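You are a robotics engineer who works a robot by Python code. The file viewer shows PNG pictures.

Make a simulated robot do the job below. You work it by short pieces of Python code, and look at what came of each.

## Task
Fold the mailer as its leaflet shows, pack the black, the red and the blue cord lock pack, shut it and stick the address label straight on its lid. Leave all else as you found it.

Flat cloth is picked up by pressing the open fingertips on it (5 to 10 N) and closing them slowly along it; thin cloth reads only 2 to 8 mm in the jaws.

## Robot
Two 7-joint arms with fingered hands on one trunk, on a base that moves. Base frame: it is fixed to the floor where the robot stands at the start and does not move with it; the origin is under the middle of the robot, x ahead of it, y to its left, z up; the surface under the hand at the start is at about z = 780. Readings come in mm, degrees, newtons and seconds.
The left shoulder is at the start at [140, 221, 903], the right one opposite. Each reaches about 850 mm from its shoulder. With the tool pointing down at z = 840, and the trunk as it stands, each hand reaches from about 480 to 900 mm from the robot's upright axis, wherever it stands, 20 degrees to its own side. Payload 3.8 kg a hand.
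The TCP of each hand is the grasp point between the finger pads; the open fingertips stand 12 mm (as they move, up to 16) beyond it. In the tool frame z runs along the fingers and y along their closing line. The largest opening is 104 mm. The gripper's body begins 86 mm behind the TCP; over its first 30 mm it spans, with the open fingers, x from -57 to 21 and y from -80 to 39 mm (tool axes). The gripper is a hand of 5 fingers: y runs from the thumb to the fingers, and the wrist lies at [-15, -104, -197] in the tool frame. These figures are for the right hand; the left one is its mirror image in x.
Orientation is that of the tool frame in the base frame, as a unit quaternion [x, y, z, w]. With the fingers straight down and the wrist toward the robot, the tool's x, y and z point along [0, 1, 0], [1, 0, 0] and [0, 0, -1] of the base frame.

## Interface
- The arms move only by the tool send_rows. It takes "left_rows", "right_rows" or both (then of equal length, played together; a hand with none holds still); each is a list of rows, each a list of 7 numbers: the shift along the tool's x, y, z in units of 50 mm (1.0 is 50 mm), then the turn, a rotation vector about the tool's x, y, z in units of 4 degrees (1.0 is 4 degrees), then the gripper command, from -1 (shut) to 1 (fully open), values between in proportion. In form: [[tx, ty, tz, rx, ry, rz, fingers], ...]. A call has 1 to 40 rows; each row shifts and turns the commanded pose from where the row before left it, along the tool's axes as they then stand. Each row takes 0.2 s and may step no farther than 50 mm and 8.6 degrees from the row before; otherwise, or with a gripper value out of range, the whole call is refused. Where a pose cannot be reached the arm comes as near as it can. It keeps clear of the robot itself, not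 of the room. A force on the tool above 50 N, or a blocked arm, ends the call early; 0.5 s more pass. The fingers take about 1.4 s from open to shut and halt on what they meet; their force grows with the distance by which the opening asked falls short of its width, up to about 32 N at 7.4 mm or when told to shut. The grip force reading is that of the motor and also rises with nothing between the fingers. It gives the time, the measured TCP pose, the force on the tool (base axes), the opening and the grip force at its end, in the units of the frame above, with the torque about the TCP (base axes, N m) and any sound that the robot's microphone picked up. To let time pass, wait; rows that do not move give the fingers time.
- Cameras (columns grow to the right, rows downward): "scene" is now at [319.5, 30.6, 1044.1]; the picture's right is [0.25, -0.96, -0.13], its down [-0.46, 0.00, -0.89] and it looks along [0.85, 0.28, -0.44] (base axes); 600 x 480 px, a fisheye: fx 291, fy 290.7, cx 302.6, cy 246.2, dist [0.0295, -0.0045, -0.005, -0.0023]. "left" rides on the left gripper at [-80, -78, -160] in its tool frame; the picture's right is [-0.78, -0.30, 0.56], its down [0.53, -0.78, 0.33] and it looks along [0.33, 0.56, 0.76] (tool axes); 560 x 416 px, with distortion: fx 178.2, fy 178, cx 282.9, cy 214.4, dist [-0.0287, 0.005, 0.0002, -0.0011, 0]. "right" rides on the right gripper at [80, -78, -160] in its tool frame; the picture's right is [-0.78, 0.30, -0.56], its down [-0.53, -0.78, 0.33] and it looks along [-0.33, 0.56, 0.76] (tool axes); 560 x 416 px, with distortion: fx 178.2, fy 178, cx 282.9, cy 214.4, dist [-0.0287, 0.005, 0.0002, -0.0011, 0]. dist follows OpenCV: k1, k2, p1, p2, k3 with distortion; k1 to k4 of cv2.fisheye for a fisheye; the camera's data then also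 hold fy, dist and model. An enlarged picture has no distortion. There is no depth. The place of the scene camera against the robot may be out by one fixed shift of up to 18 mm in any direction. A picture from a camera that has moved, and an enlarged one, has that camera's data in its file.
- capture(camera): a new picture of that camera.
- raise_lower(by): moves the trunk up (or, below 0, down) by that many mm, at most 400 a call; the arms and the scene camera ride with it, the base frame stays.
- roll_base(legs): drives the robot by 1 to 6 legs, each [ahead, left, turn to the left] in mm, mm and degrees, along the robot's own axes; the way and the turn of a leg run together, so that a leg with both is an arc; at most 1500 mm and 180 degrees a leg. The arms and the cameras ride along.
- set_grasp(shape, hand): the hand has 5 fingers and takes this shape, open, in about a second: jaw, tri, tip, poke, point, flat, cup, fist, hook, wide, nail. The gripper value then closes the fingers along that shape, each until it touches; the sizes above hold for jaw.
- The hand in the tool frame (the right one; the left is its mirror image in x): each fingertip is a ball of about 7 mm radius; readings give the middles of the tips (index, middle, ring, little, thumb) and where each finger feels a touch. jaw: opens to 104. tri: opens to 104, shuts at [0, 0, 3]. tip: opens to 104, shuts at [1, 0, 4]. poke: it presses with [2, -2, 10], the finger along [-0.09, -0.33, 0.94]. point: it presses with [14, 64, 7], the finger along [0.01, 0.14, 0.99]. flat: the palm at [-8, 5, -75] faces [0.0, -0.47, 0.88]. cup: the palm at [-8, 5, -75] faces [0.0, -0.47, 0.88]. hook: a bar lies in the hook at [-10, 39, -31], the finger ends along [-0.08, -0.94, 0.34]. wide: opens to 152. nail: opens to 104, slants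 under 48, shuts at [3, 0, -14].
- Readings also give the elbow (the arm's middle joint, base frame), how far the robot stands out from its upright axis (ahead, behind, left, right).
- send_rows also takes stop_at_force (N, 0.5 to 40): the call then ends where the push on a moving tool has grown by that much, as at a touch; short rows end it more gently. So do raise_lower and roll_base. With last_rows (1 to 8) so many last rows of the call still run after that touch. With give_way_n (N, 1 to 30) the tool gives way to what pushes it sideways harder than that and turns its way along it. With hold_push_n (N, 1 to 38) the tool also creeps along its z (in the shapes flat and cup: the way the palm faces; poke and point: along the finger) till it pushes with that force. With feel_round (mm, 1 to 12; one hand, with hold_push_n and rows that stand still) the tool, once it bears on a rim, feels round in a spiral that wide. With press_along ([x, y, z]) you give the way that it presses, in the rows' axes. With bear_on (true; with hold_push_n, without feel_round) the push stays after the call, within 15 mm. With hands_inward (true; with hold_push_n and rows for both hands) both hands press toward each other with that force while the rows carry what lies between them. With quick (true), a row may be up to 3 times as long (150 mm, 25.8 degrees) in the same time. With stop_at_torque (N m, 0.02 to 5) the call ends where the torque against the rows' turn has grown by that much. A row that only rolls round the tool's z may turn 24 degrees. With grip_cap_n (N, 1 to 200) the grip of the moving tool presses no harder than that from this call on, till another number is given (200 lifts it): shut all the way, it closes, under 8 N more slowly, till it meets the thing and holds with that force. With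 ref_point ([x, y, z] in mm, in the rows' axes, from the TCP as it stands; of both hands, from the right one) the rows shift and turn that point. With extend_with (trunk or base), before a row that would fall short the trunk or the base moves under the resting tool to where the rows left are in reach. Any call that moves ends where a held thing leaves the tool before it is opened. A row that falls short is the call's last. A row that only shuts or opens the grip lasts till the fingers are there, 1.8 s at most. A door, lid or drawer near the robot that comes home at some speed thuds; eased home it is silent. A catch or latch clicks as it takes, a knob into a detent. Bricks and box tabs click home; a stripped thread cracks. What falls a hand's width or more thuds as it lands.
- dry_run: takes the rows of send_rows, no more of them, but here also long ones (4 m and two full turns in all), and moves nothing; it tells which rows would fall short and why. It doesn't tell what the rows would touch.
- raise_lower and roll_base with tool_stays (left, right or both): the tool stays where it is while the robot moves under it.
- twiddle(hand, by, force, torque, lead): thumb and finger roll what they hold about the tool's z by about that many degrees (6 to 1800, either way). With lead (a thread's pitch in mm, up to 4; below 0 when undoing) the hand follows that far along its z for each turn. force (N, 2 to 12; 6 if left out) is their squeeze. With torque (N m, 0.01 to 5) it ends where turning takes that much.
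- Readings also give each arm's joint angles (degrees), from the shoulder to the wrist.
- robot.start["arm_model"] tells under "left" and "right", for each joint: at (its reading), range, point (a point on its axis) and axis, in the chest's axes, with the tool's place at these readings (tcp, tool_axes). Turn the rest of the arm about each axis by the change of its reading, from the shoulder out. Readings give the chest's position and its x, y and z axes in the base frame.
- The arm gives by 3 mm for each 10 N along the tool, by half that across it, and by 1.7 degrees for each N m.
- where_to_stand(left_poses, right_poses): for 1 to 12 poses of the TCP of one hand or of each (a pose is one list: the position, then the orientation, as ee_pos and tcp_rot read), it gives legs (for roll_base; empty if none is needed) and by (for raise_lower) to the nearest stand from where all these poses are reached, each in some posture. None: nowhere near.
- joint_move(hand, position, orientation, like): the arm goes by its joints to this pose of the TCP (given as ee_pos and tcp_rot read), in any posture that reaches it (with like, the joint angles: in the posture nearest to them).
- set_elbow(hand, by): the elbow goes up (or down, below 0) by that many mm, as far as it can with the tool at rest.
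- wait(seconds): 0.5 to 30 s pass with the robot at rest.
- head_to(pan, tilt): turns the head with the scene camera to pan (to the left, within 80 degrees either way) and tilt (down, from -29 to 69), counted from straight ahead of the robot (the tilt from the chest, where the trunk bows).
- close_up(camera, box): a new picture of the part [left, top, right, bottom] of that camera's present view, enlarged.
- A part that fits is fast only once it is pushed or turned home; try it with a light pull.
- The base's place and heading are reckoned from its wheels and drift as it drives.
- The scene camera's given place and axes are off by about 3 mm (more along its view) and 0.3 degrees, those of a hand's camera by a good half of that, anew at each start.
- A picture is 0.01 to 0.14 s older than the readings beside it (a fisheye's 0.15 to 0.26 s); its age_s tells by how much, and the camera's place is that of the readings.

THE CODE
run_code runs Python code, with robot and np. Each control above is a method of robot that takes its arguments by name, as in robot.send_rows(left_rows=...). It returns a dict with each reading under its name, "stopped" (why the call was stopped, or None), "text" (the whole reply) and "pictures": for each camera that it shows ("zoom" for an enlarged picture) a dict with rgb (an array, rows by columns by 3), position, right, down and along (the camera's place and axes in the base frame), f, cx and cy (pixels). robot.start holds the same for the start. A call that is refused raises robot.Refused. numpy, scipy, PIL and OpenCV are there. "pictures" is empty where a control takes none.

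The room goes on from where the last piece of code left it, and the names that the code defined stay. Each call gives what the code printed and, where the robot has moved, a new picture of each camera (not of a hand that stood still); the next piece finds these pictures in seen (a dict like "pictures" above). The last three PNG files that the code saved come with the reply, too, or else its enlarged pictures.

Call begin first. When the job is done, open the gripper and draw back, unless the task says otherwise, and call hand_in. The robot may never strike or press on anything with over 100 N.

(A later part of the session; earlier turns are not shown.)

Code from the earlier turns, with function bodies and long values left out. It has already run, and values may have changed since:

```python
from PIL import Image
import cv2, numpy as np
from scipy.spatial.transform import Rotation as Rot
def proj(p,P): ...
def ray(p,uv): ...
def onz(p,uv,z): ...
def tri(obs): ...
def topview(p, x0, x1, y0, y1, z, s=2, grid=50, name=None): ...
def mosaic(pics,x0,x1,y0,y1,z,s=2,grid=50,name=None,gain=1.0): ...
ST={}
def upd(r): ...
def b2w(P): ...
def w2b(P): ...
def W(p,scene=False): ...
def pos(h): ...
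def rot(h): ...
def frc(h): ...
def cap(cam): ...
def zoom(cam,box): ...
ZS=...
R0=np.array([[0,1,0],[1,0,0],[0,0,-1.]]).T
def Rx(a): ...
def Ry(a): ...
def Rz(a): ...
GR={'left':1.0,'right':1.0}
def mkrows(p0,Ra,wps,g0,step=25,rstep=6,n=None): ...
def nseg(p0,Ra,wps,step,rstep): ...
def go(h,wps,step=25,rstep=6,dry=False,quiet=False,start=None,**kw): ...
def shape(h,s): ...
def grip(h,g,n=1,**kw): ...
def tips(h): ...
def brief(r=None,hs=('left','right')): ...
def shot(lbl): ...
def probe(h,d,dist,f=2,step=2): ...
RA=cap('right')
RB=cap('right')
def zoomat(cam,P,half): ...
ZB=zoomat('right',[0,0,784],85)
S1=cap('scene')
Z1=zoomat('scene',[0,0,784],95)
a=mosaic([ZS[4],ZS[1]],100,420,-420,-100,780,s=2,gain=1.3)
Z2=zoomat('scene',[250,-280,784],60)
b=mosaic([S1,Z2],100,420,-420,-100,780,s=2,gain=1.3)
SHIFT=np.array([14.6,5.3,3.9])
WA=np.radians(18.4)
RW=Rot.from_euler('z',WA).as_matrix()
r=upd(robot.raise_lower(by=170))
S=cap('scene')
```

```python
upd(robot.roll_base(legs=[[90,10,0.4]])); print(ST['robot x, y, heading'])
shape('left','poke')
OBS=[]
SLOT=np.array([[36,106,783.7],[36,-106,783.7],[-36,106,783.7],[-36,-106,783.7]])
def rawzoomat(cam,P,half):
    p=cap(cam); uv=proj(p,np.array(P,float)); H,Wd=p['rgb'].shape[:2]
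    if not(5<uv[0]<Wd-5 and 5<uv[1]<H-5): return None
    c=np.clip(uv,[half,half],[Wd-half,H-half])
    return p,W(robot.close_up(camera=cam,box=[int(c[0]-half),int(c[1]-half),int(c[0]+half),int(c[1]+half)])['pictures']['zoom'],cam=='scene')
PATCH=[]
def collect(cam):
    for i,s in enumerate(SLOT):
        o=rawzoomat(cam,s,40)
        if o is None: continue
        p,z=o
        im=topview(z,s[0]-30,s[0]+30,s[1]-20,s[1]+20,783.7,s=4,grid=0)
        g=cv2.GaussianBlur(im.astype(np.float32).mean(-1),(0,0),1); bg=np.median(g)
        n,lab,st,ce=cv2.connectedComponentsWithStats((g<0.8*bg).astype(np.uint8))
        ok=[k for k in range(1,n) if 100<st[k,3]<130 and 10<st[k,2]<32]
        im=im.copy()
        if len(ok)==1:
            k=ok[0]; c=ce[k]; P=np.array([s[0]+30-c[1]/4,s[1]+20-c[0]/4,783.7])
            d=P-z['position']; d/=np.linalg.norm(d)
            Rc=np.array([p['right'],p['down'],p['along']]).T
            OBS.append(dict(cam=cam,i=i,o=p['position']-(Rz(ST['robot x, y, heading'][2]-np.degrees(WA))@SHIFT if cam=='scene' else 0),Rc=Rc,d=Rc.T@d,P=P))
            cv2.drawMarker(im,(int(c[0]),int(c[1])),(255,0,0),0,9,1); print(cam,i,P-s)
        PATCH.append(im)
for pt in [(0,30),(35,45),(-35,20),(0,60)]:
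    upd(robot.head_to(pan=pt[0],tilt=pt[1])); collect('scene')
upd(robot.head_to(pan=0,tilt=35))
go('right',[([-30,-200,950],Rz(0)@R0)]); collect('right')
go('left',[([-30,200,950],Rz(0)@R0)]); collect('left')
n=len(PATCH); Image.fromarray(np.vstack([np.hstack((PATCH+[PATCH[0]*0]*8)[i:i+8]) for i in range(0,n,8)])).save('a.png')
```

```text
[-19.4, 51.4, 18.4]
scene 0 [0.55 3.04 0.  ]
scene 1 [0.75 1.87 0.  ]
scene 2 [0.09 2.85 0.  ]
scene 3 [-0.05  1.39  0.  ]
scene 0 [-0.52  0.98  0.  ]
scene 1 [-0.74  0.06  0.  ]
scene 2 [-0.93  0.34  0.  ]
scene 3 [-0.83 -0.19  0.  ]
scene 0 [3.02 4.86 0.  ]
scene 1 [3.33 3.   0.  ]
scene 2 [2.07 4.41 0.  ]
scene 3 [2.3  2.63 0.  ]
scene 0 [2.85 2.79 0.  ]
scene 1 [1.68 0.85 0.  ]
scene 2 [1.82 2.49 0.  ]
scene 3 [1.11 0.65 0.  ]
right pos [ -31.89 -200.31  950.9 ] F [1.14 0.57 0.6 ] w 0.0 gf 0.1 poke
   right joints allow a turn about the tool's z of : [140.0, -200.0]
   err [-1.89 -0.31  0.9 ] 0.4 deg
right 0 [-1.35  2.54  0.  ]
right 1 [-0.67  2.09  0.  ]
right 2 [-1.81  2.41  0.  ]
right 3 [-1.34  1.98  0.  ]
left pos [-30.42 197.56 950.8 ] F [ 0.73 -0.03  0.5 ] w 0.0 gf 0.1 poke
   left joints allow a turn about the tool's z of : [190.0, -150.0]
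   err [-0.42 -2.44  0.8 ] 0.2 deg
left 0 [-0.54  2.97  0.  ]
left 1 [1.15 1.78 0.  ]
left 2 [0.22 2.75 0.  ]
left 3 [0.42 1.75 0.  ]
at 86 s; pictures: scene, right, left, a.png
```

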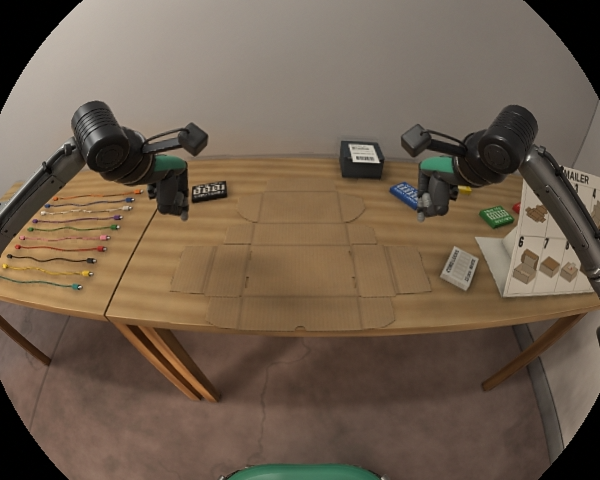

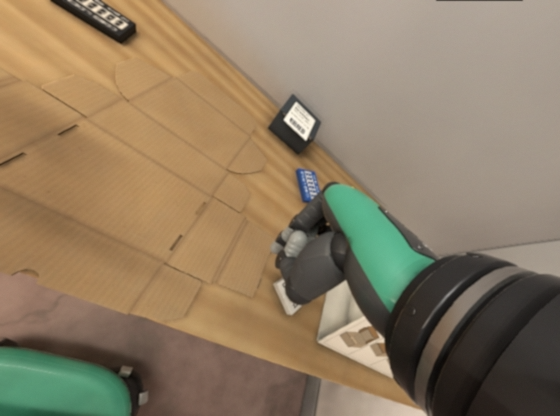

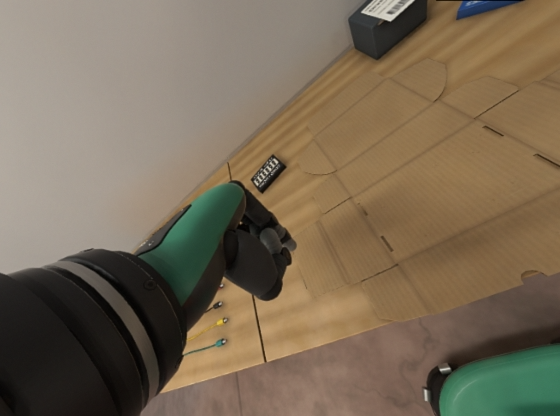

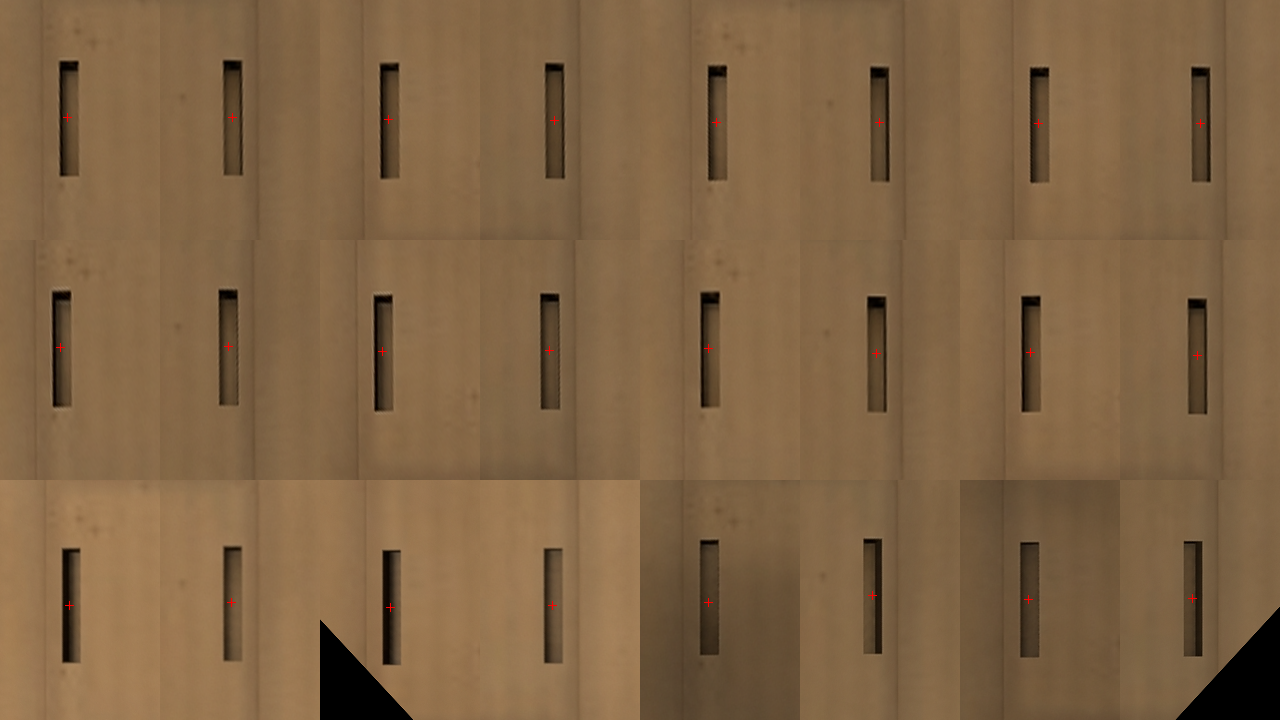

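```python
WO=w2b([-0.3,2.3,0])
def planeview(p,O,ex,ey,xr,yr,s=2,grid=20,gain=1.5):
    xs=xr[0]+np.arange(int((xr[1]-xr[0])*s))/s; ys=yr[0]+np.arange(int((yr[1]-yr[0])*s))/s
    X,Y=np.meshgrid(xs,ys); P=np.asarray(O,float)+X[...,None]*np.asarray(ex,float)+Y[...,None]*np.asarray(ey,float)
    uv=proj(p,P).astype(np.float32); im=cv2.remap(np.ascontiguousarray(p['rgb']),uv[...,0],uv[...,1],cv2.INTER_CUBIC)
    im=np.clip(im*gain,0,255).astype(np.uint8)
    if grid:
        for x in np.arange(np.ceil(xr[0]/grid)*grid,xr[1],grid):
            cv2.putText(im,str(int(x)),(int((x-xr[0])*s)-10,10),0,0.33,(0,0,255),1)
            for y in np.arange(np.ceil(yr[0]/grid)*grid,yr[1],grid):
                cv2.drawMarker(im,(int((x-xr[0])*s),int((y-yr[0])*s)),(0,255,255),0,4,1)
        for y in np.arange(np.ceil(yr[0]/grid)*grid,yr[1],grid):
            cv2.putText(im,str(int(y)),(0,int((y-yr[0])*s)+3),0,0.33,(0,0,255),1)
    return im
go('left',[([-60,300,1000],None)],quiet=True)
go('right',[([40,0,1130],Rz(90)@R0)])
upd(robot.head_to(pan=0,tilt=0))
ims=[]
for s,g in [('poke',1),('point',1),('jaw',1),('jaw',-0.8),('flat',1),('nail',-0.15)]:
    shape('right',s); grip('right',g); grip('right',g,3)
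    z=zoomat('scene',pos('right')+rot('right')@[0,-30,-90],110); R=rot('right')
    im=planeview(z,pos('right'),R[:,1],R[:,2],(-160,120),(-250,30),s=2); cv2.putText(im,s+str(g),(400,40),0,0.7,(255,0,0),2); ims.append(im)
    print(s,g,ST['right_fingertips'])
Image.fromarray(np.vstack([np.hstack(ims[i:i+3]) for i in (0,3)])).save('shapes.png')
```

```text
right pos [  40.71   -0.82 1128.1 ] F [ 0.54 -0.92  0.5 ] w 0.0 gf 0.0 poke
   right joints allow a turn about the tool's z of : [0.0, 0.0]
   err [ 0.71 -0.82 -1.9 ] 0.2 deg
poke 1 [[1.3, -0.1, 3.3], [-8.6, -2.9, -47.0], [-25.1, -6.9, -55.5], [-36.9, -9.2, -61.1], [6.3, -4.2, -40.7]]
point 1 [[13.7, 63.2, 0.5], [-9.7, -7.0, -57.0], [-24.3, -10.3, -63.0], [-37.3, -10.1, -66.9], [17.1, 29.9, -26.9]]
jaw 1 [[6.2, 58.9, 3.1], [-10.4, 58.3, 3.3], [-27.2, 60.1, -0.2], [-42.4, 54.5, -16.4], [0.5, -58.9, 1.9]]
jaw -0.8 [[6.3, 12.6, 3.6], [-10.4, 13.0, 4.1], [-26.5, 13.1, -0.4], [-42.8, 15.2, -12.2], [-0.2, -13.4, 3.7]]
flat 1 [[11.2, 96.3, -25.5], [-9.7, 105.8, -19.7], [-32.6, 96.8, -23.9], [-55.4, 75.1, -36.0], [40.0, 56.0, -46.4]]
nail -0.15 [[1.0, 29.8, -13.8], [-8.9, -2.9, -47.3], [-24.8, -7.0, -55.0], [-36.8, -7.8, -61.8], [0.7, -29.9, -14.5]]
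at 110 s; pictures: scene, right, left, shapes.png
```

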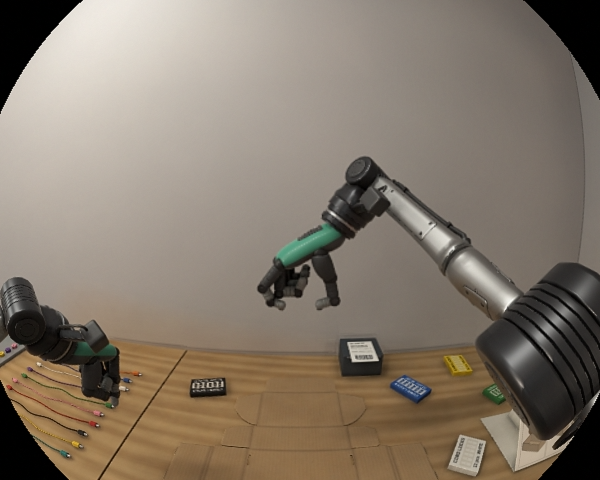

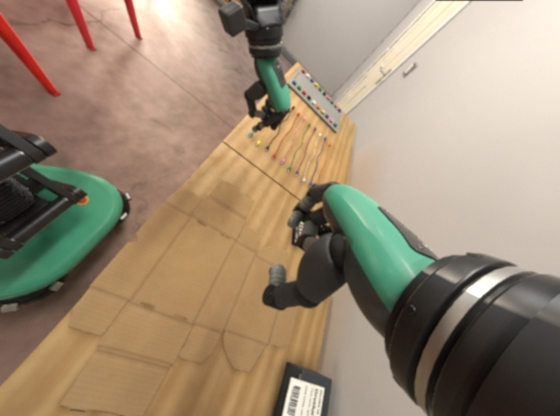

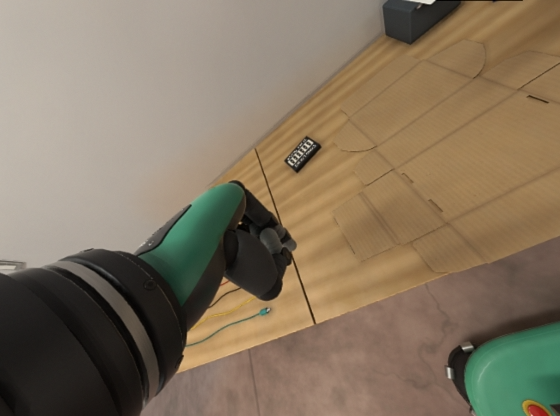

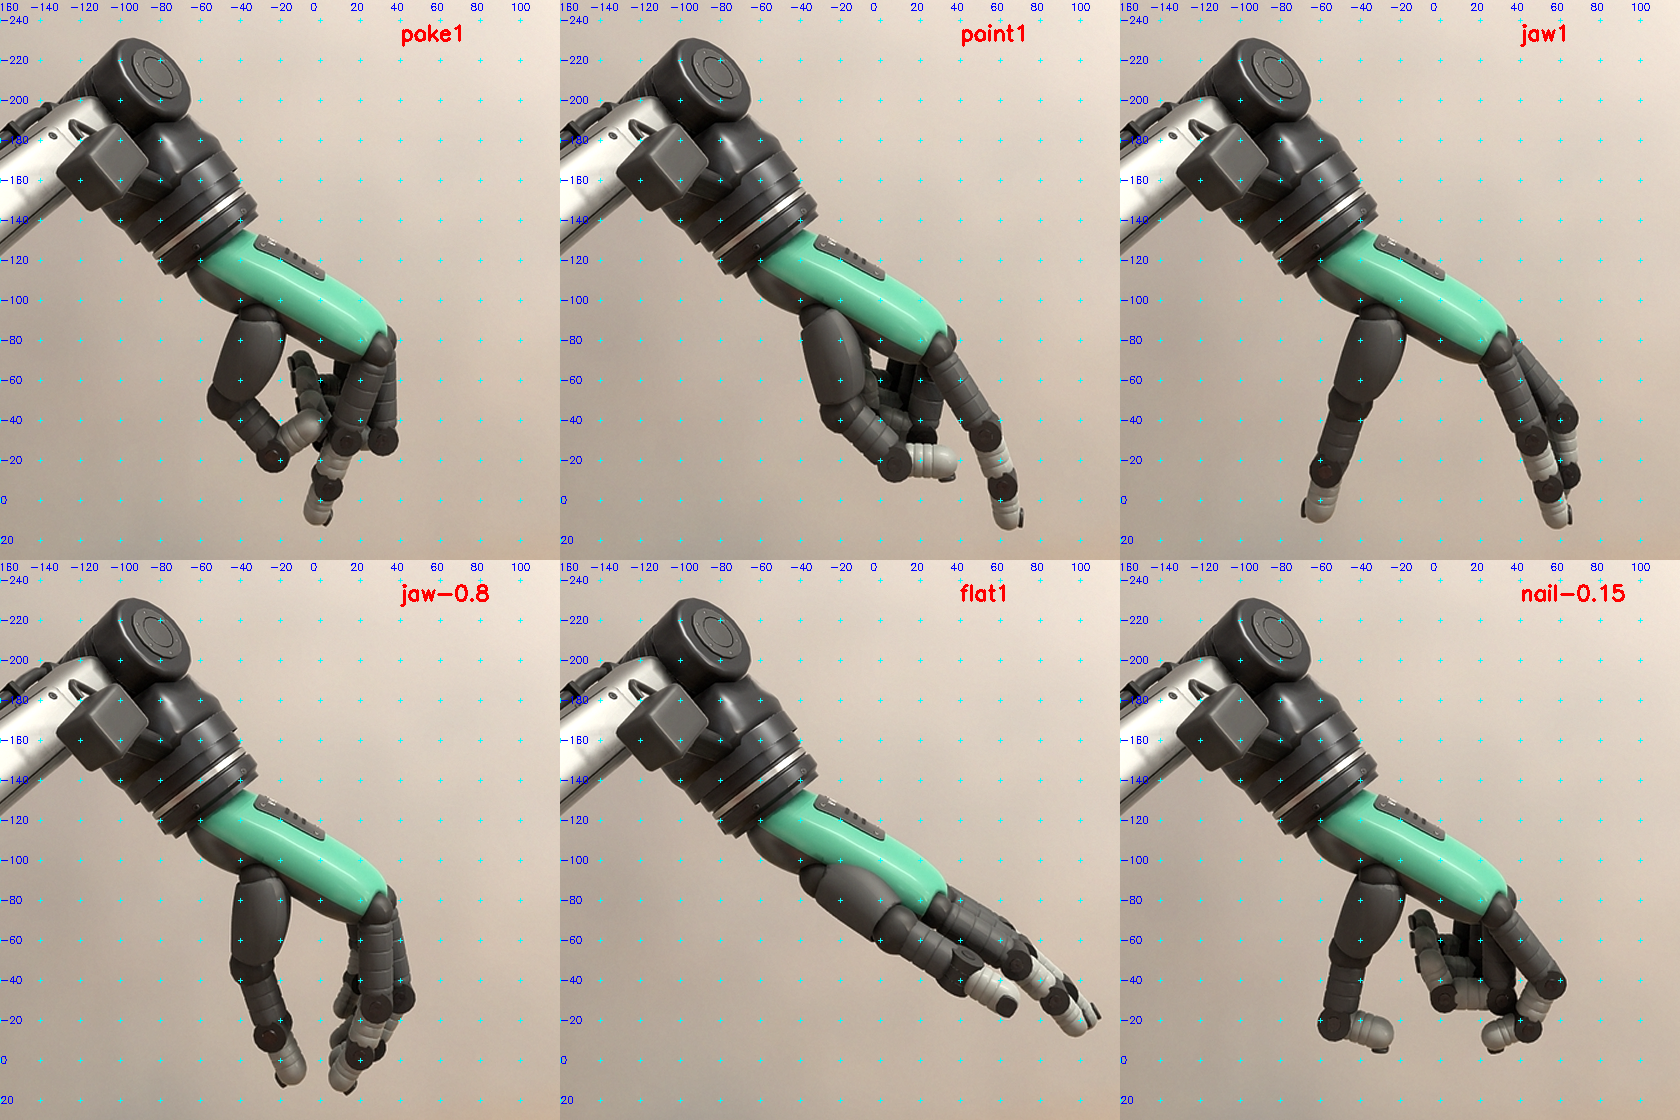

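```python
def Rh(yaw=0,pitch=0,roll=0):
    # yaw about z (left +), pitch: fingers swing forward/up, roll about the forward axis (+ = right side down)
    return Rz(yaw)@Rx(roll)@Ry(-pitch)@R0
def at(P,R,tp): return (np.array(P,float)-R@np.array(tp,float),R)
def ftip(h,i=0): return np.array(ST[h+'_fingertips'][i])
def fix(h,P,R,tol=0.8,**kw):
    for _ in range(2):
        if np.linalg.norm(pos(h)-P)>tol: go(h,[(P,R)],quiet=True,**kw)
shape('right','point')
go('right',[([-120,-220,1000],Rh(20))],quiet=True)
upd(robot.head_to(pan=0,tilt=40))
RL=Rh(-60)
go('left',[at([10,0,900],RL,ftip('left')),at([10,0,803],RL,ftip('left'))])
probe('left',[0,0,-1],20,f=3)
r=go('left',[(pos('left')+[-20,0,0],None)],step=3,hold_push_n=5)
print(r['text'])
```

```text
left pos [  9.4    2.01 803.2 ] F [ 0.19  0.25 -0.4 ] w 0.0 gf 0.1 poke
   left joints allow a turn about the tool's z of : [60.0, -150.0]
   err [-1.47  0.12 -3.2 ] 0.2 deg
probe stopped in row 8 (left hand): the force on the tool changed by as much as was asked; the commanded pose now lies on the row's line, as far along as the tool got pos [  9.49   1.66 793.8 ] F [-0.95  0.63  1.3 ] tip [  6.66   0.95 791.21]
left pos [ -9.1    2.79 794.2 ] F [2.75 0.67 5.5 ] w 0.0 gf 0.0 poke
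   left_touch : [[-5.4, 4.6, 9.9], None, None, None, None]
   left joints allow a turn about the tool's z of : [70.0, -160.0]
   err [1.41 1.13 0.4 ] 0.4 deg
t: 125.0
left_ee_pos: [516.1, 241.0, 794.2]
left_tcp_rot: [0.911, 0.412, 0.0, 0.001]
left_contact_force: [2.4, 1.5, 5.5]
left_torque: [-0.02, -0.03, 0.01]
left_grip_width: 0.0
left_gripper_force: 0.0
left_shape: poke
left_fingertips: [[-1.8, 0.6, 2.8], [9.2, -4.1, -46.4], [25.1, -6.6, -55.3], [36.7, -9.5, -61.5], [-6.0, -3.3, -41.8]]
left_touch: [[-5.4, 4.6, 9.9], -, -, -, -]
left_joint angles: [68.6, 29.9, -66.7, 85.6, 70.2, -57.0, -12.7]
left_elbow: [152.1, 465.7, 984.2]
right_ee_pos: [480.7, -0.7, 1001.5]
right_tcp_rot: [0.435, 0.9, 0.002, -0.001]
right_contact_force: [0.2, -0.4, 0.5]
right_torque: [-0.03, -0.02, -0.01]
right_grip_width: 0.0
right_gripper_force: 0.0
right_shape: point
right_fingertips: [[13.5, 62.8, -0.3], [-9.2, -6.6, -57.1], [-25.1, -9.0, -63.3], [-36.7, -8.9, -66.7], [17.3, 30.9, -27.1]]
right_joint angles: [63.3, 68.6, -33.4, 130.0, 73.4, -83.4, 32.5]
right_elbow: [300.4, -358.5, 1061.9]
left joints allow a turn about the tool's z of: [70.0, -160.0]
trunk travel left (down, up): [-195.0, 261.0]
robot x, y, heading: [-19.6, 51.3, 18.4]
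stands out: [634.0, 360.0, 421.0, 564.0]
chest position: [1.8, 56.1, 1120.8]
chest axes: [[0.9336, 0.311, -0.1781], [-0.316, 0.9487, -0.0001], [0.1689, 0.0563, 0.984]]
head pan, tilt: [0.0, 40.0]
at 125 s; pictures: scene, right, left
```

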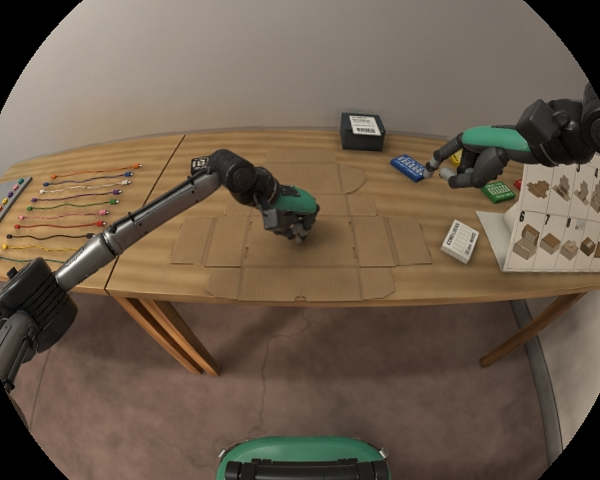

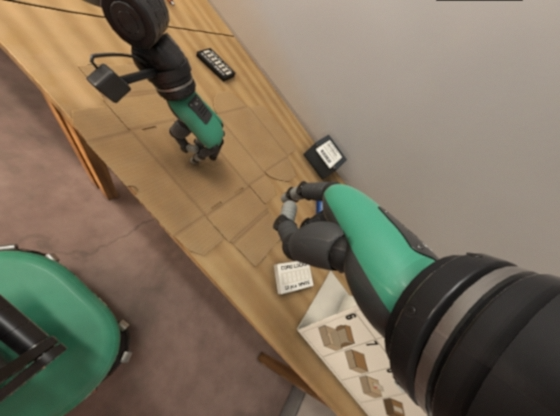

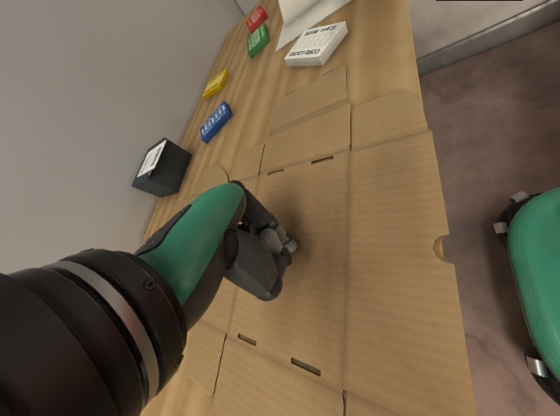

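```python
RL=Rh(-60,25)
go('left',[(pos('left')+[0,0,15],None),at([10,0,803],RL,ftip('left'))],quiet=True)
probe('left',[0,0,-1],20,f=3); print(ST.get('left_touch'))
r=go('left',[(pos('left')+[-20,0,0],None)],step=3,hold_push_n=5,press_along=[float(x) for x in rot('left').T@[0,0,-1]])
def look(x0=-200,x1=380,y0=-320,y1=320,z=783.7,s=1.6,name='top.png',c=[40,0,784],half=135):
    S=cap('scene'); Z=zoomat('scene',c,half); mosaic([S,Z],x0,x1,y0,y1,z,s=s,name=name,gain=1.3); return S,Z
look();
```

```text
probe stopped in row 8 (left hand): the force on the tool changed by as much as was asked; the commanded pose now lies on the row's line, as far along as the tool got pos [  9.68   4.13 791.6 ] F [-0.03 -0.09  1.3 ] tip [  8.5    0.76 789.15]
[[-1.1, -1.9, 8.4], None, None, None, None]
left pos [ -9.8    5.45 790.4 ] F [ 1.17 -0.28  5.3 ] w 0.0 gf 0.0 poke
   left_touch : [[-3.4, -0.3, 7.4], None, None, None, None]
   left joints allow a turn about the tool's z of : [150.0, 0.0]
   err [ 0.52  1.32 -1.2 ] 0.3 deg
at 131 s; pictures: scene, left, top.png
```

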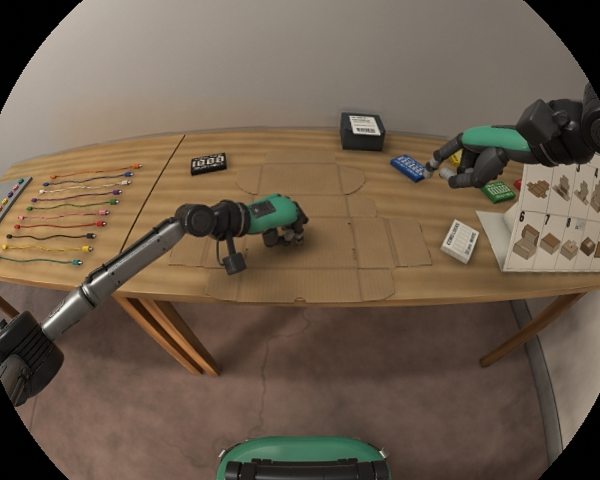

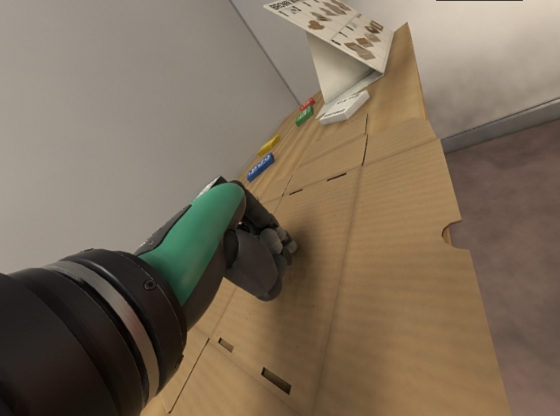

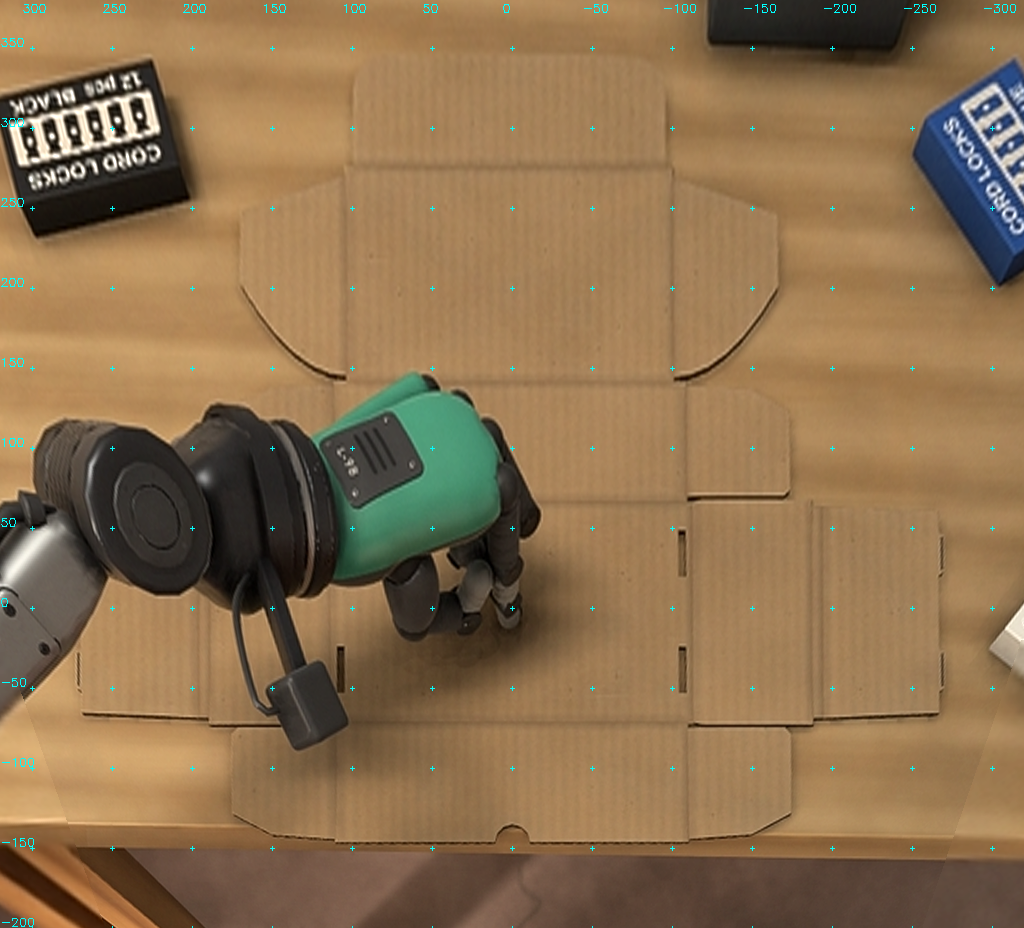

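```python
def hold(h,f=8):
    r=upd(robot.send_rows(**{h+'_rows':[[0,0,0,0,0,0,float(GR[h])]]*4},hold_push_n=f,bear_on=True,press_along=[float(x) for x in rot(h).T@[0,0,-1]]))
    brief(r,(h,)); return r
RL=Rh(-75,8)
go('left',[(pos('left')+[0,0,15],None),at([-5,-10,803],RL,ftip('left'))],quiet=True)
probe('left',[0,0,-1],20,f=3); hold('left',8)
RR=Rh(15,58); tp=ftip('right')
wps=[at([-150,-150,950],Rh(15,30),tp),at([-175,-55,830],RR,tp),at([-175,-55,766],RR,tp),at([-158,-55,766],RR,tp)]
go('right',wps,dry=True);
```

```text
probe stopped in row 8 (left hand): the force on the tool changed by as much as was asked; the commanded pose now lies on the row's line, as far along as the tool got pos [ -3.91 -11.06 794.4 ] F [-0.16 -0.79  1.1 ] tip [ -5.55 -12.3  791.58]
left pos [ -4.54 -11.06 791.4 ] F [ 1.68 -0.98  7.4 ] w 0.0 gf 0.2 poke
   left_mean force : [0.56, -0.38, 5.11]
   left_still pressing with : 8
   left_touch : [[-5.0, 2.5, 10.0], None, None, None, None]
   right_mean force : [0.08, 0.27, -0.05]
   left joints allow a turn about the tool's z of : [60.0, -190.0]
right hand would fall short: row 3, 4, 5, 6, 7, 8, 9, 10, 11, 12, 13, 14, 15, 16 (row 3: joint 4 at its end (1 is at the shoulder); short by 23.0 mm and 5.0 degrees; the last pose is in reach with the trunk moved by -50.0 mm; with extend_with the robot looks for a place from which the rows are in reach)
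right fingertips at the last pose, as now bent (base frame): [[393.0, 138.0, 766.0], [335.0, 71.0, 737.0], [338.0, 55.0, 738.0], [342.0, 43.0, 740.0], [358.0, 119.0, 753.0]]
at 136 s; pictures: scene, left
```

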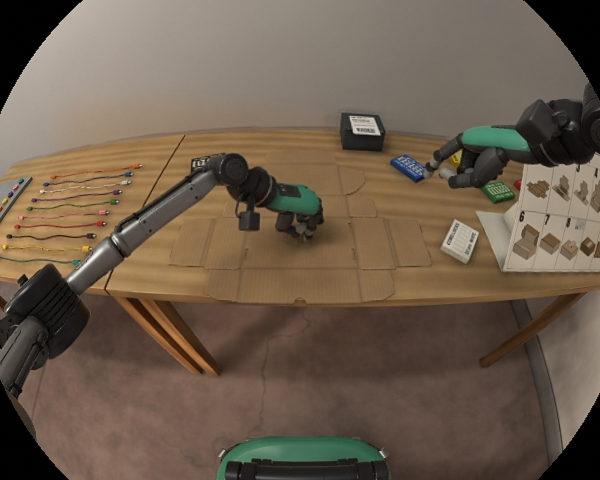

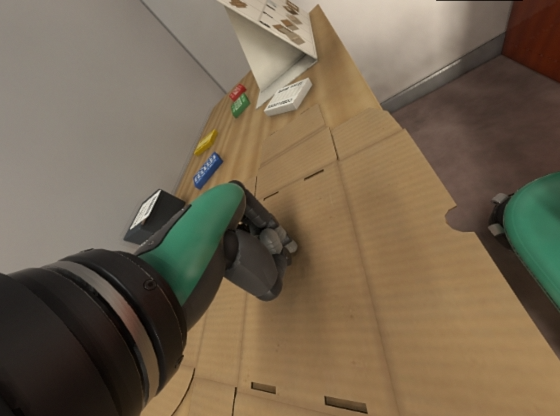

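```python
AM=robot.start['arm_model']
def chestW():
    Rc=np.array(ST['chest axes']).T; return b2w(ST['chest position']),RW.T@Rc
def fk(h,q,chest=None):
    m=AM[h]; R=np.eye(3); t=np.zeros(3); pts=[]; axs=[]
    for i in range(7):
        a=np.array(m['axis'][i]); a/=np.linalg.norm(a); p=np.array(m['point'][i])
        pts.append(R@p+t); axs.append(R@a)
        Ri=Rot.from_rotvec(a*np.radians(q[i]-m['at'][i])).as_matrix()
        t=R@(p-Ri@p)+t; R=R@Ri
    c,Rc=chestW() if chest is None else chest
    return c+Rc@(R@np.array(m['tcp'])+t), Rc@R@np.array(m['tool_axes']).T, c+np.array(pts)@Rc.T, np.array(axs)@Rc.T
def ik(h,P,R,q0=None,chest=None,it=60):
    q=np.array(ST[h+'_joint angles'] if q0 is None else q0,float); rg=np.array(AM[h]['range'])
    for _ in range(it):
        p,Rr,pts,axs=fk(h,q,chest)
        e=np.r_[(P-p)/200,Rot.from_matrix(R@Rr.T).as_rotvec()]
        if np.linalg.norm(e)<1e-3: break
        J=np.vstack([np.cross(axs,p-pts).T/200,axs.T]); free=np.ones(7)
        for k in range(3):
            Jf=J*free; dq=np.degrees(Jf.T@np.linalg.solve(Jf@Jf.T+2e-3*np.eye(6),e))
            b=((q>=rg[:,1]-1)&(dq>0))|((q<=rg[:,0]+1)&(dq<0))
            if not b.any(): break
            free[b]=0
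        dq*=min(1,12/np.abs(dq).max()); q=np.clip(q+dq,rg[:,0]+0.5,rg[:,1]-0.5)
    return q,np.linalg.norm(e[:3])*200,np.degrees(np.linalg.norm(e[3:])),pts
for h in('left','right'):
    p,R,pts,_=fk(h,ST[h+'_joint angles']); print(h,p-pos(h),np.degrees(Rot.from_matrix(R.T@rot(h)).magnitude()),pts[[1,3,5]],b2w(ST[h+'_elbow']))
for RR in (Rh(15,58),Rh(40,55),Rh(60,55)):
    wps=[at([-100,-200,880],Rh(30,10),tp),at([-160,-120,820],Rh(30,30),tp),at([-175,-55,766],RR,tp),at([-158,-55,766],RR,tp)]
    go('right',wps,dry=True);
    q,e1,e2,pts=ik('right',*wps[-1]); print(q,e1,e2,pts[[3,5]])
```

```text
left [ 1.54 -0.98  2.34] 0.1239325940322618 [[-516.25  211.41 1114.7 ]
 [-283.46  319.84  972.63]
 [ -22.84  118.56  974.25]] [-281.12  320.81  970.1 ]
right [-0.14 -0.79  1.34] 0.1389820577758856 [[-516.09 -230.81 1114.66]
 [-403.82 -496.71 1061.23]
 [-212.52 -267.21 1199.7 ]] [-403.01 -497.98 1061.9 ]
right hand would fall short: row 18 (row 18: the arm would meet the robot's body; short by 13.0 mm and 4.0 degrees; the last pose is in reach with the trunk moved by -50.0 mm; with extend_with the robot looks for a place from which the rows are in reach)
right fingertips at the last pose, as now bent (base frame): [[393.0, 138.0, 766.0], [335.0, 71.0, 737.0], [338.0, 55.0, 738.0], [342.0, 43.0, 740.0], [358.0, 119.0, 753.0]]
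[  -2.75   39.58  -54.74  108.27 -105.58  -50.74  123.34] 0.015427731531019836 0.0010659121998542577 [[-553.37 -398.18  876.43]
 [-397.53 -148.66  728.46]]
every row is in reach
right fingertips at the last pose, as now bent (base frame): [[393.0, 138.0, 766.0], [367.0, 52.0, 741.0], [378.0, 38.0, 743.0], [386.0, 29.0, 745.0], [369.0, 106.0, 755.0]]
[-21.96   7.77  -3.   107.89 -61.71  38.1   62.84] 0.0006852498689265916 0.00015836911425888496 [[-645.32 -268.71  853.85]
 [-336.75 -242.13  741.96]]
every row is in reach
right fingertips at the last pose, as now bent (base frame): [[393.0, 138.0, 765.0], [398.0, 48.0, 741.0], [413.0, 39.0, 743.0], [424.0, 33.0, 745.0], [381.0, 99.0, 755.0]]
[  9.59  51.04 -43.96  97.22  -2.12  37.09  35.29] 0.027484847309680687 0.002251756317772534 [[-496.92 -444.92  914.8 ]
 [-261.97 -291.99  742.02]]
at 136 s; pictures: scene
```

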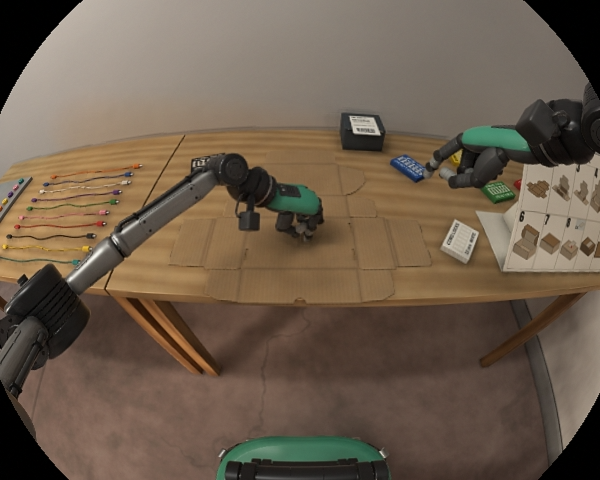

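```python
RR=Rh(27,55)
wps=[at([-100,-200,880],Rh(30,10),tp),at([-165,-120,830],Rh(30,30),tp),at([-178,-55,766],RR,tp),at([-160,-55,766],RR,tp)]
r=go('right',wps,dry=True)
if 'every row' in r['text']:
    go('right',wps)
    print(tips('right'))
    probe('right',[1,0,0],18,f=1.5); print(ST.get('right_touch'))
```

```text
right hand would fall short: row 10 (row 10: joint 4 at its end (1 is at the shoulder); short by 24.0 mm and 4.0 degrees; another posture of the arm reaches the last pose; with extend_with the robot looks for a place from which the rows are in reach)
right fingertips at the last pose, as now bent (base frame): [[391.0, 137.0, 766.0], [347.0, 59.0, 741.0], [354.0, 44.0, 743.0], [360.0, 33.0, 745.0], [360.0, 111.0, 755.0]]
at 136 s; pictures: scene
```

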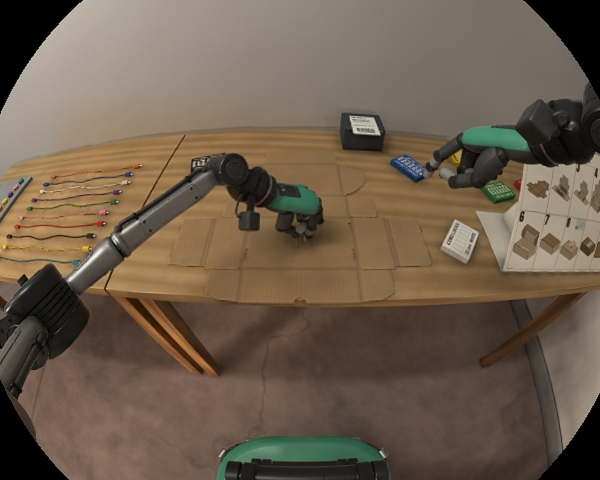

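```python
RR=Rh(30,55)
wps=[at([-90,-190,880],Rh(30,5),tp),at([-130,-90,830],Rh(35,15),tp),at([-165,-55,800],Rh(35,25),tp),at([-172,-55,770],Rh(35,40),tp),at([-165,-55,766],RR,tp),at([-160,-55,766],RR,tp)]
r=go('right',wps,dry=True)
if 'every row' in r['text']:
    go('right',wps)
    print(tips('right'))
    probe('right',[1,0,0],18,f=1.5); print(ST.get('right_touch'))
```

```text
every row is in reach
right fingertips at the last pose, as now bent (base frame): [[391.0, 137.0, 766.0], [351.0, 57.0, 741.0], [359.0, 42.0, 743.0], [366.0, 32.0, 746.0], [361.0, 110.0, 755.0]]
right pos [-185.91  -86.78  713.8 ] F [ 0.32 -0.32  0.7 ] w 0.0 gf 0.0 point
   left_still pressing with : 8
   left_touch : [[-5.7, 3.3, 11.2], None, None, None, None]
   right joints allow a turn about the tool's z of : [20.0, -260.0]
   err [-1.68 -2.2  -0.59] 0.1 deg
[[-161.55  -57.24  765.38]
 [-225.13 -119.94  741.2 ]
 [-222.8  -136.94  742.79]
 [-219.39 -148.36  744.82]
 [-198.36  -74.    754.67]]
probe stopped in row 8 (right hand): the force on the tool changed by as much as was asked; the commanded pose now lies on the row's line, as far along as the tool got pos [-173.48  -87.75  715.  ] F [ 0.13 -0.25  0.  ] tip [-149.19  -58.28  766.65]
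[[10.2, 69.3, 4.9], None, None, None, None]
at 144 s; pictures: scene, right
```

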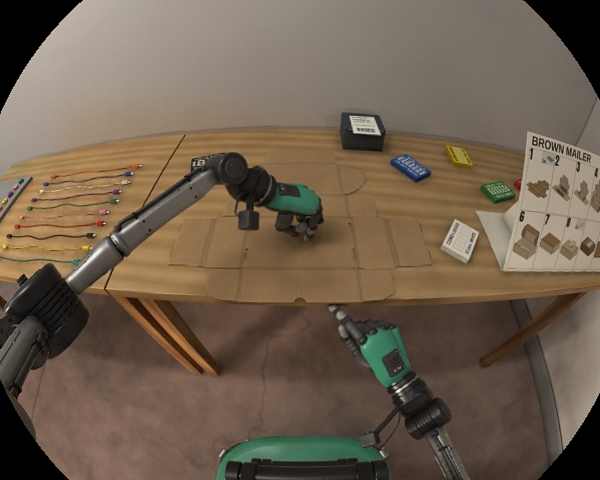

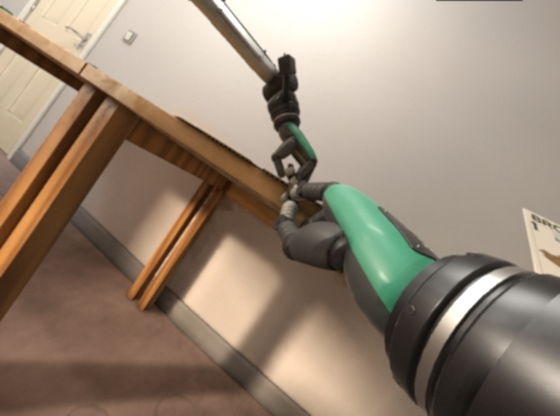

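```python
def mf(h,t=0.5):
    r=upd(robot.wait(seconds=t)); return np.array(r[h+'_mean force'])@RW
def touch(h):
    t=ST.get(h+'_touch')
    return None if t is None else [None if x is None else (pos(h)+rot(h)@np.array(x)).round(1).tolist() for x in t]
_upd=upd
def upd(r):
    for k in ('left_touch','right_touch'):
        if 'left_ee_pos' in r or 'right_ee_pos' in r: ST.pop(k,None)
    return _upd(r)
for d in ([-0.7,0,8],[0,0,5],[0.5,0,5],[2,0,5]):
    go('right',[(pos('right')+d,None)],step=3,quiet=True)
    print(tips('right')[0],mf('right'),touch('right'))
z=zoomat('scene',[-110,-40,790],45)
```

```text
[-150.67  -57.91  772.08] [-0.12 -0.02 -0.79] [[-146.9, -59.7, 779.8], None, None, None, None]
[-149.05  -57.96  777.89] [-0.16 -0.26 -1.75] [[-146.7, -58.7, 785.9], None, None, None, None]
[-149.21  -56.7   782.8 ] [ 0.16  0.32 -1.8 ] [[-144.5, -59.6, 790.2], None, None, None, None]
[-146.42  -56.38  786.23] [-0.57 -1.36 -3.27] [[-143.0, -57.9, 795.0], None, None, None, None]
at 150 s; pictures: scene, right, 237_zoom.png
```

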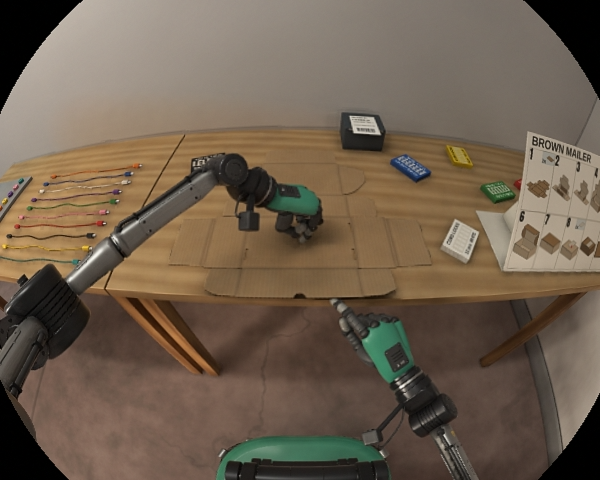

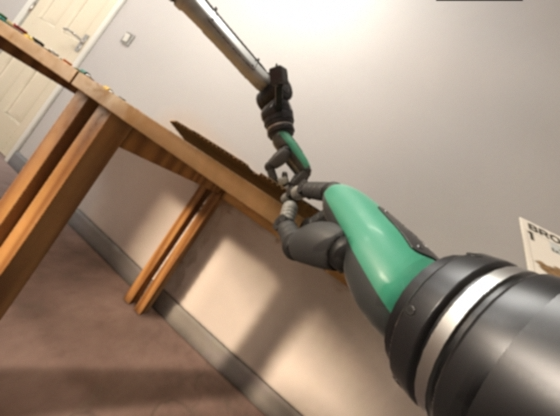

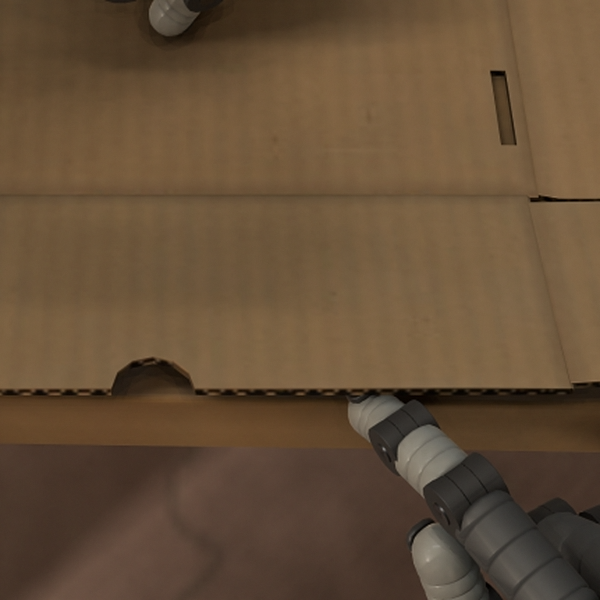

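```python
hold('left',16)
def arcF(th,s,v=-55,n=11,H=(-71,782)):
    t=np.radians(th); return np.array([H[0]-s*np.cos(t)-n*np.sin(t),v,H[1]+s*np.sin(t)-n*np.cos(t)])
for th,s in [(18,69),(25,65),(35,62),(50,62),(65,62)]:
    go('right',[at(arcF(th,s),Rh(30,55),tp)],step=4,quiet=True)
    print(th,tips('right')[0],mf('right'),touch('right'),'L',pos('left'))
z=zoomat('scene',[-80,-20,800],90)
```

```text
left pos [ -2.99 -12.73 790.4 ] F [ 0.22  0.03 16.2 ] w 0.0 gf 0.0 poke
   left_mean force : [-1.12, 0.95, 12.88]
   left_still pressing with : 16
   left_touch : [[-7.2, -8.8, 6.3], None, None, None, None]
   right_mean force : [0.12, -1.14, -3.01]
   right_touch : [[9.8, 70.2, -2.7], None, None, None, None]
   left joints allow a turn about the tool's z of : [60.0, -190.0]
18 [-143.59  -54.81  790.99] [-1.98  0.44 -2.79] [[-145.0, -58.8, 801.9], None, None, None, None] L [ -3.84 -12.77 789.7 ]
25 [-133.27  -55.73  800.9 ] [-4.14 -0.16 -2.86] [[-131.3, -57.2, 808.5], None, None, None, None] L [ -3.75 -12.8  789.7 ]
35 [-128.33  -56.18  806.06] [-3.38  0.08 -3.74] [[-123.4, -56.8, 815.7], None, None, None, None] L [ -3.81 -12.67 790.  ]
50 [-119.47  -55.89  819.98] [-2.16 -0.1  -4.57] [[-110.7, -54.9, 824.6], None, None, None, None] L [ -3.65 -12.83 790.1 ]
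65 [-107.97  -52.29  835.04] [-2.88 -1.34 -1.66] [[-97.3, -51.3, 838.5], None, None, None, None] L [ -2.93  -9.38 792.3 ]
at 159 s; pictures: scene, right, 251_zoom.png
```

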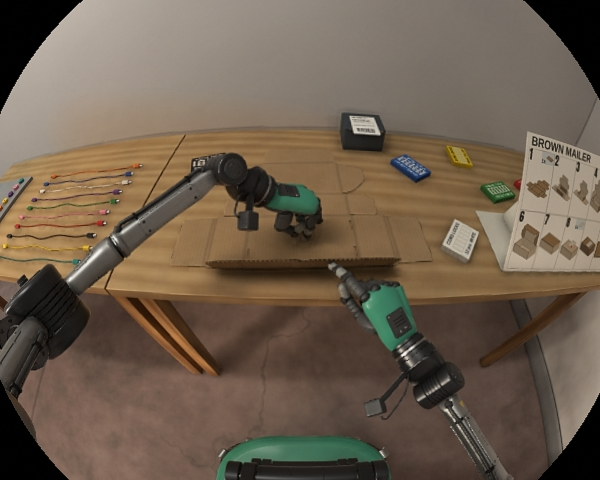

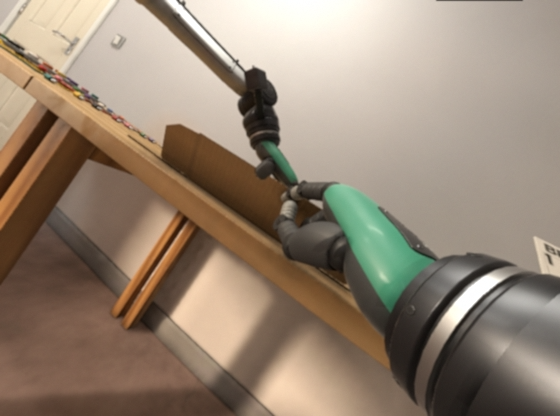

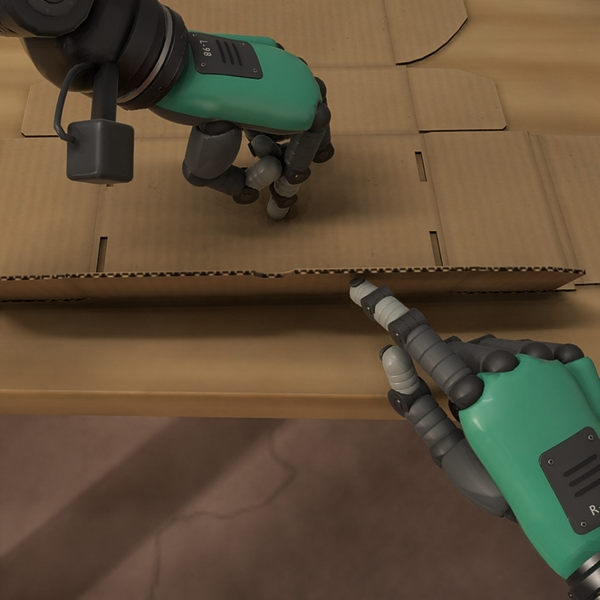

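```python
print(ST['left_fingertips'],touch('left'),frc('left'))
L=cap('left'); Image.fromarray(L['rgb']).resize((1120,832)).save('a.png')
look(-200,200,-320,320,s=2);
```

```text
[[-3.1, -3.3, 1.3], [9.2, -4.1, -46.4], [25.1, -6.6, -55.3], [36.7, -9.5, -61.5], [-6.0, -3.3, -41.8]] [[-6.8, -12.6, 783.1], None, None, None, None] [-0.38  5.82 15.5 ]
at 159 s; pictures: a.png, top.png
```

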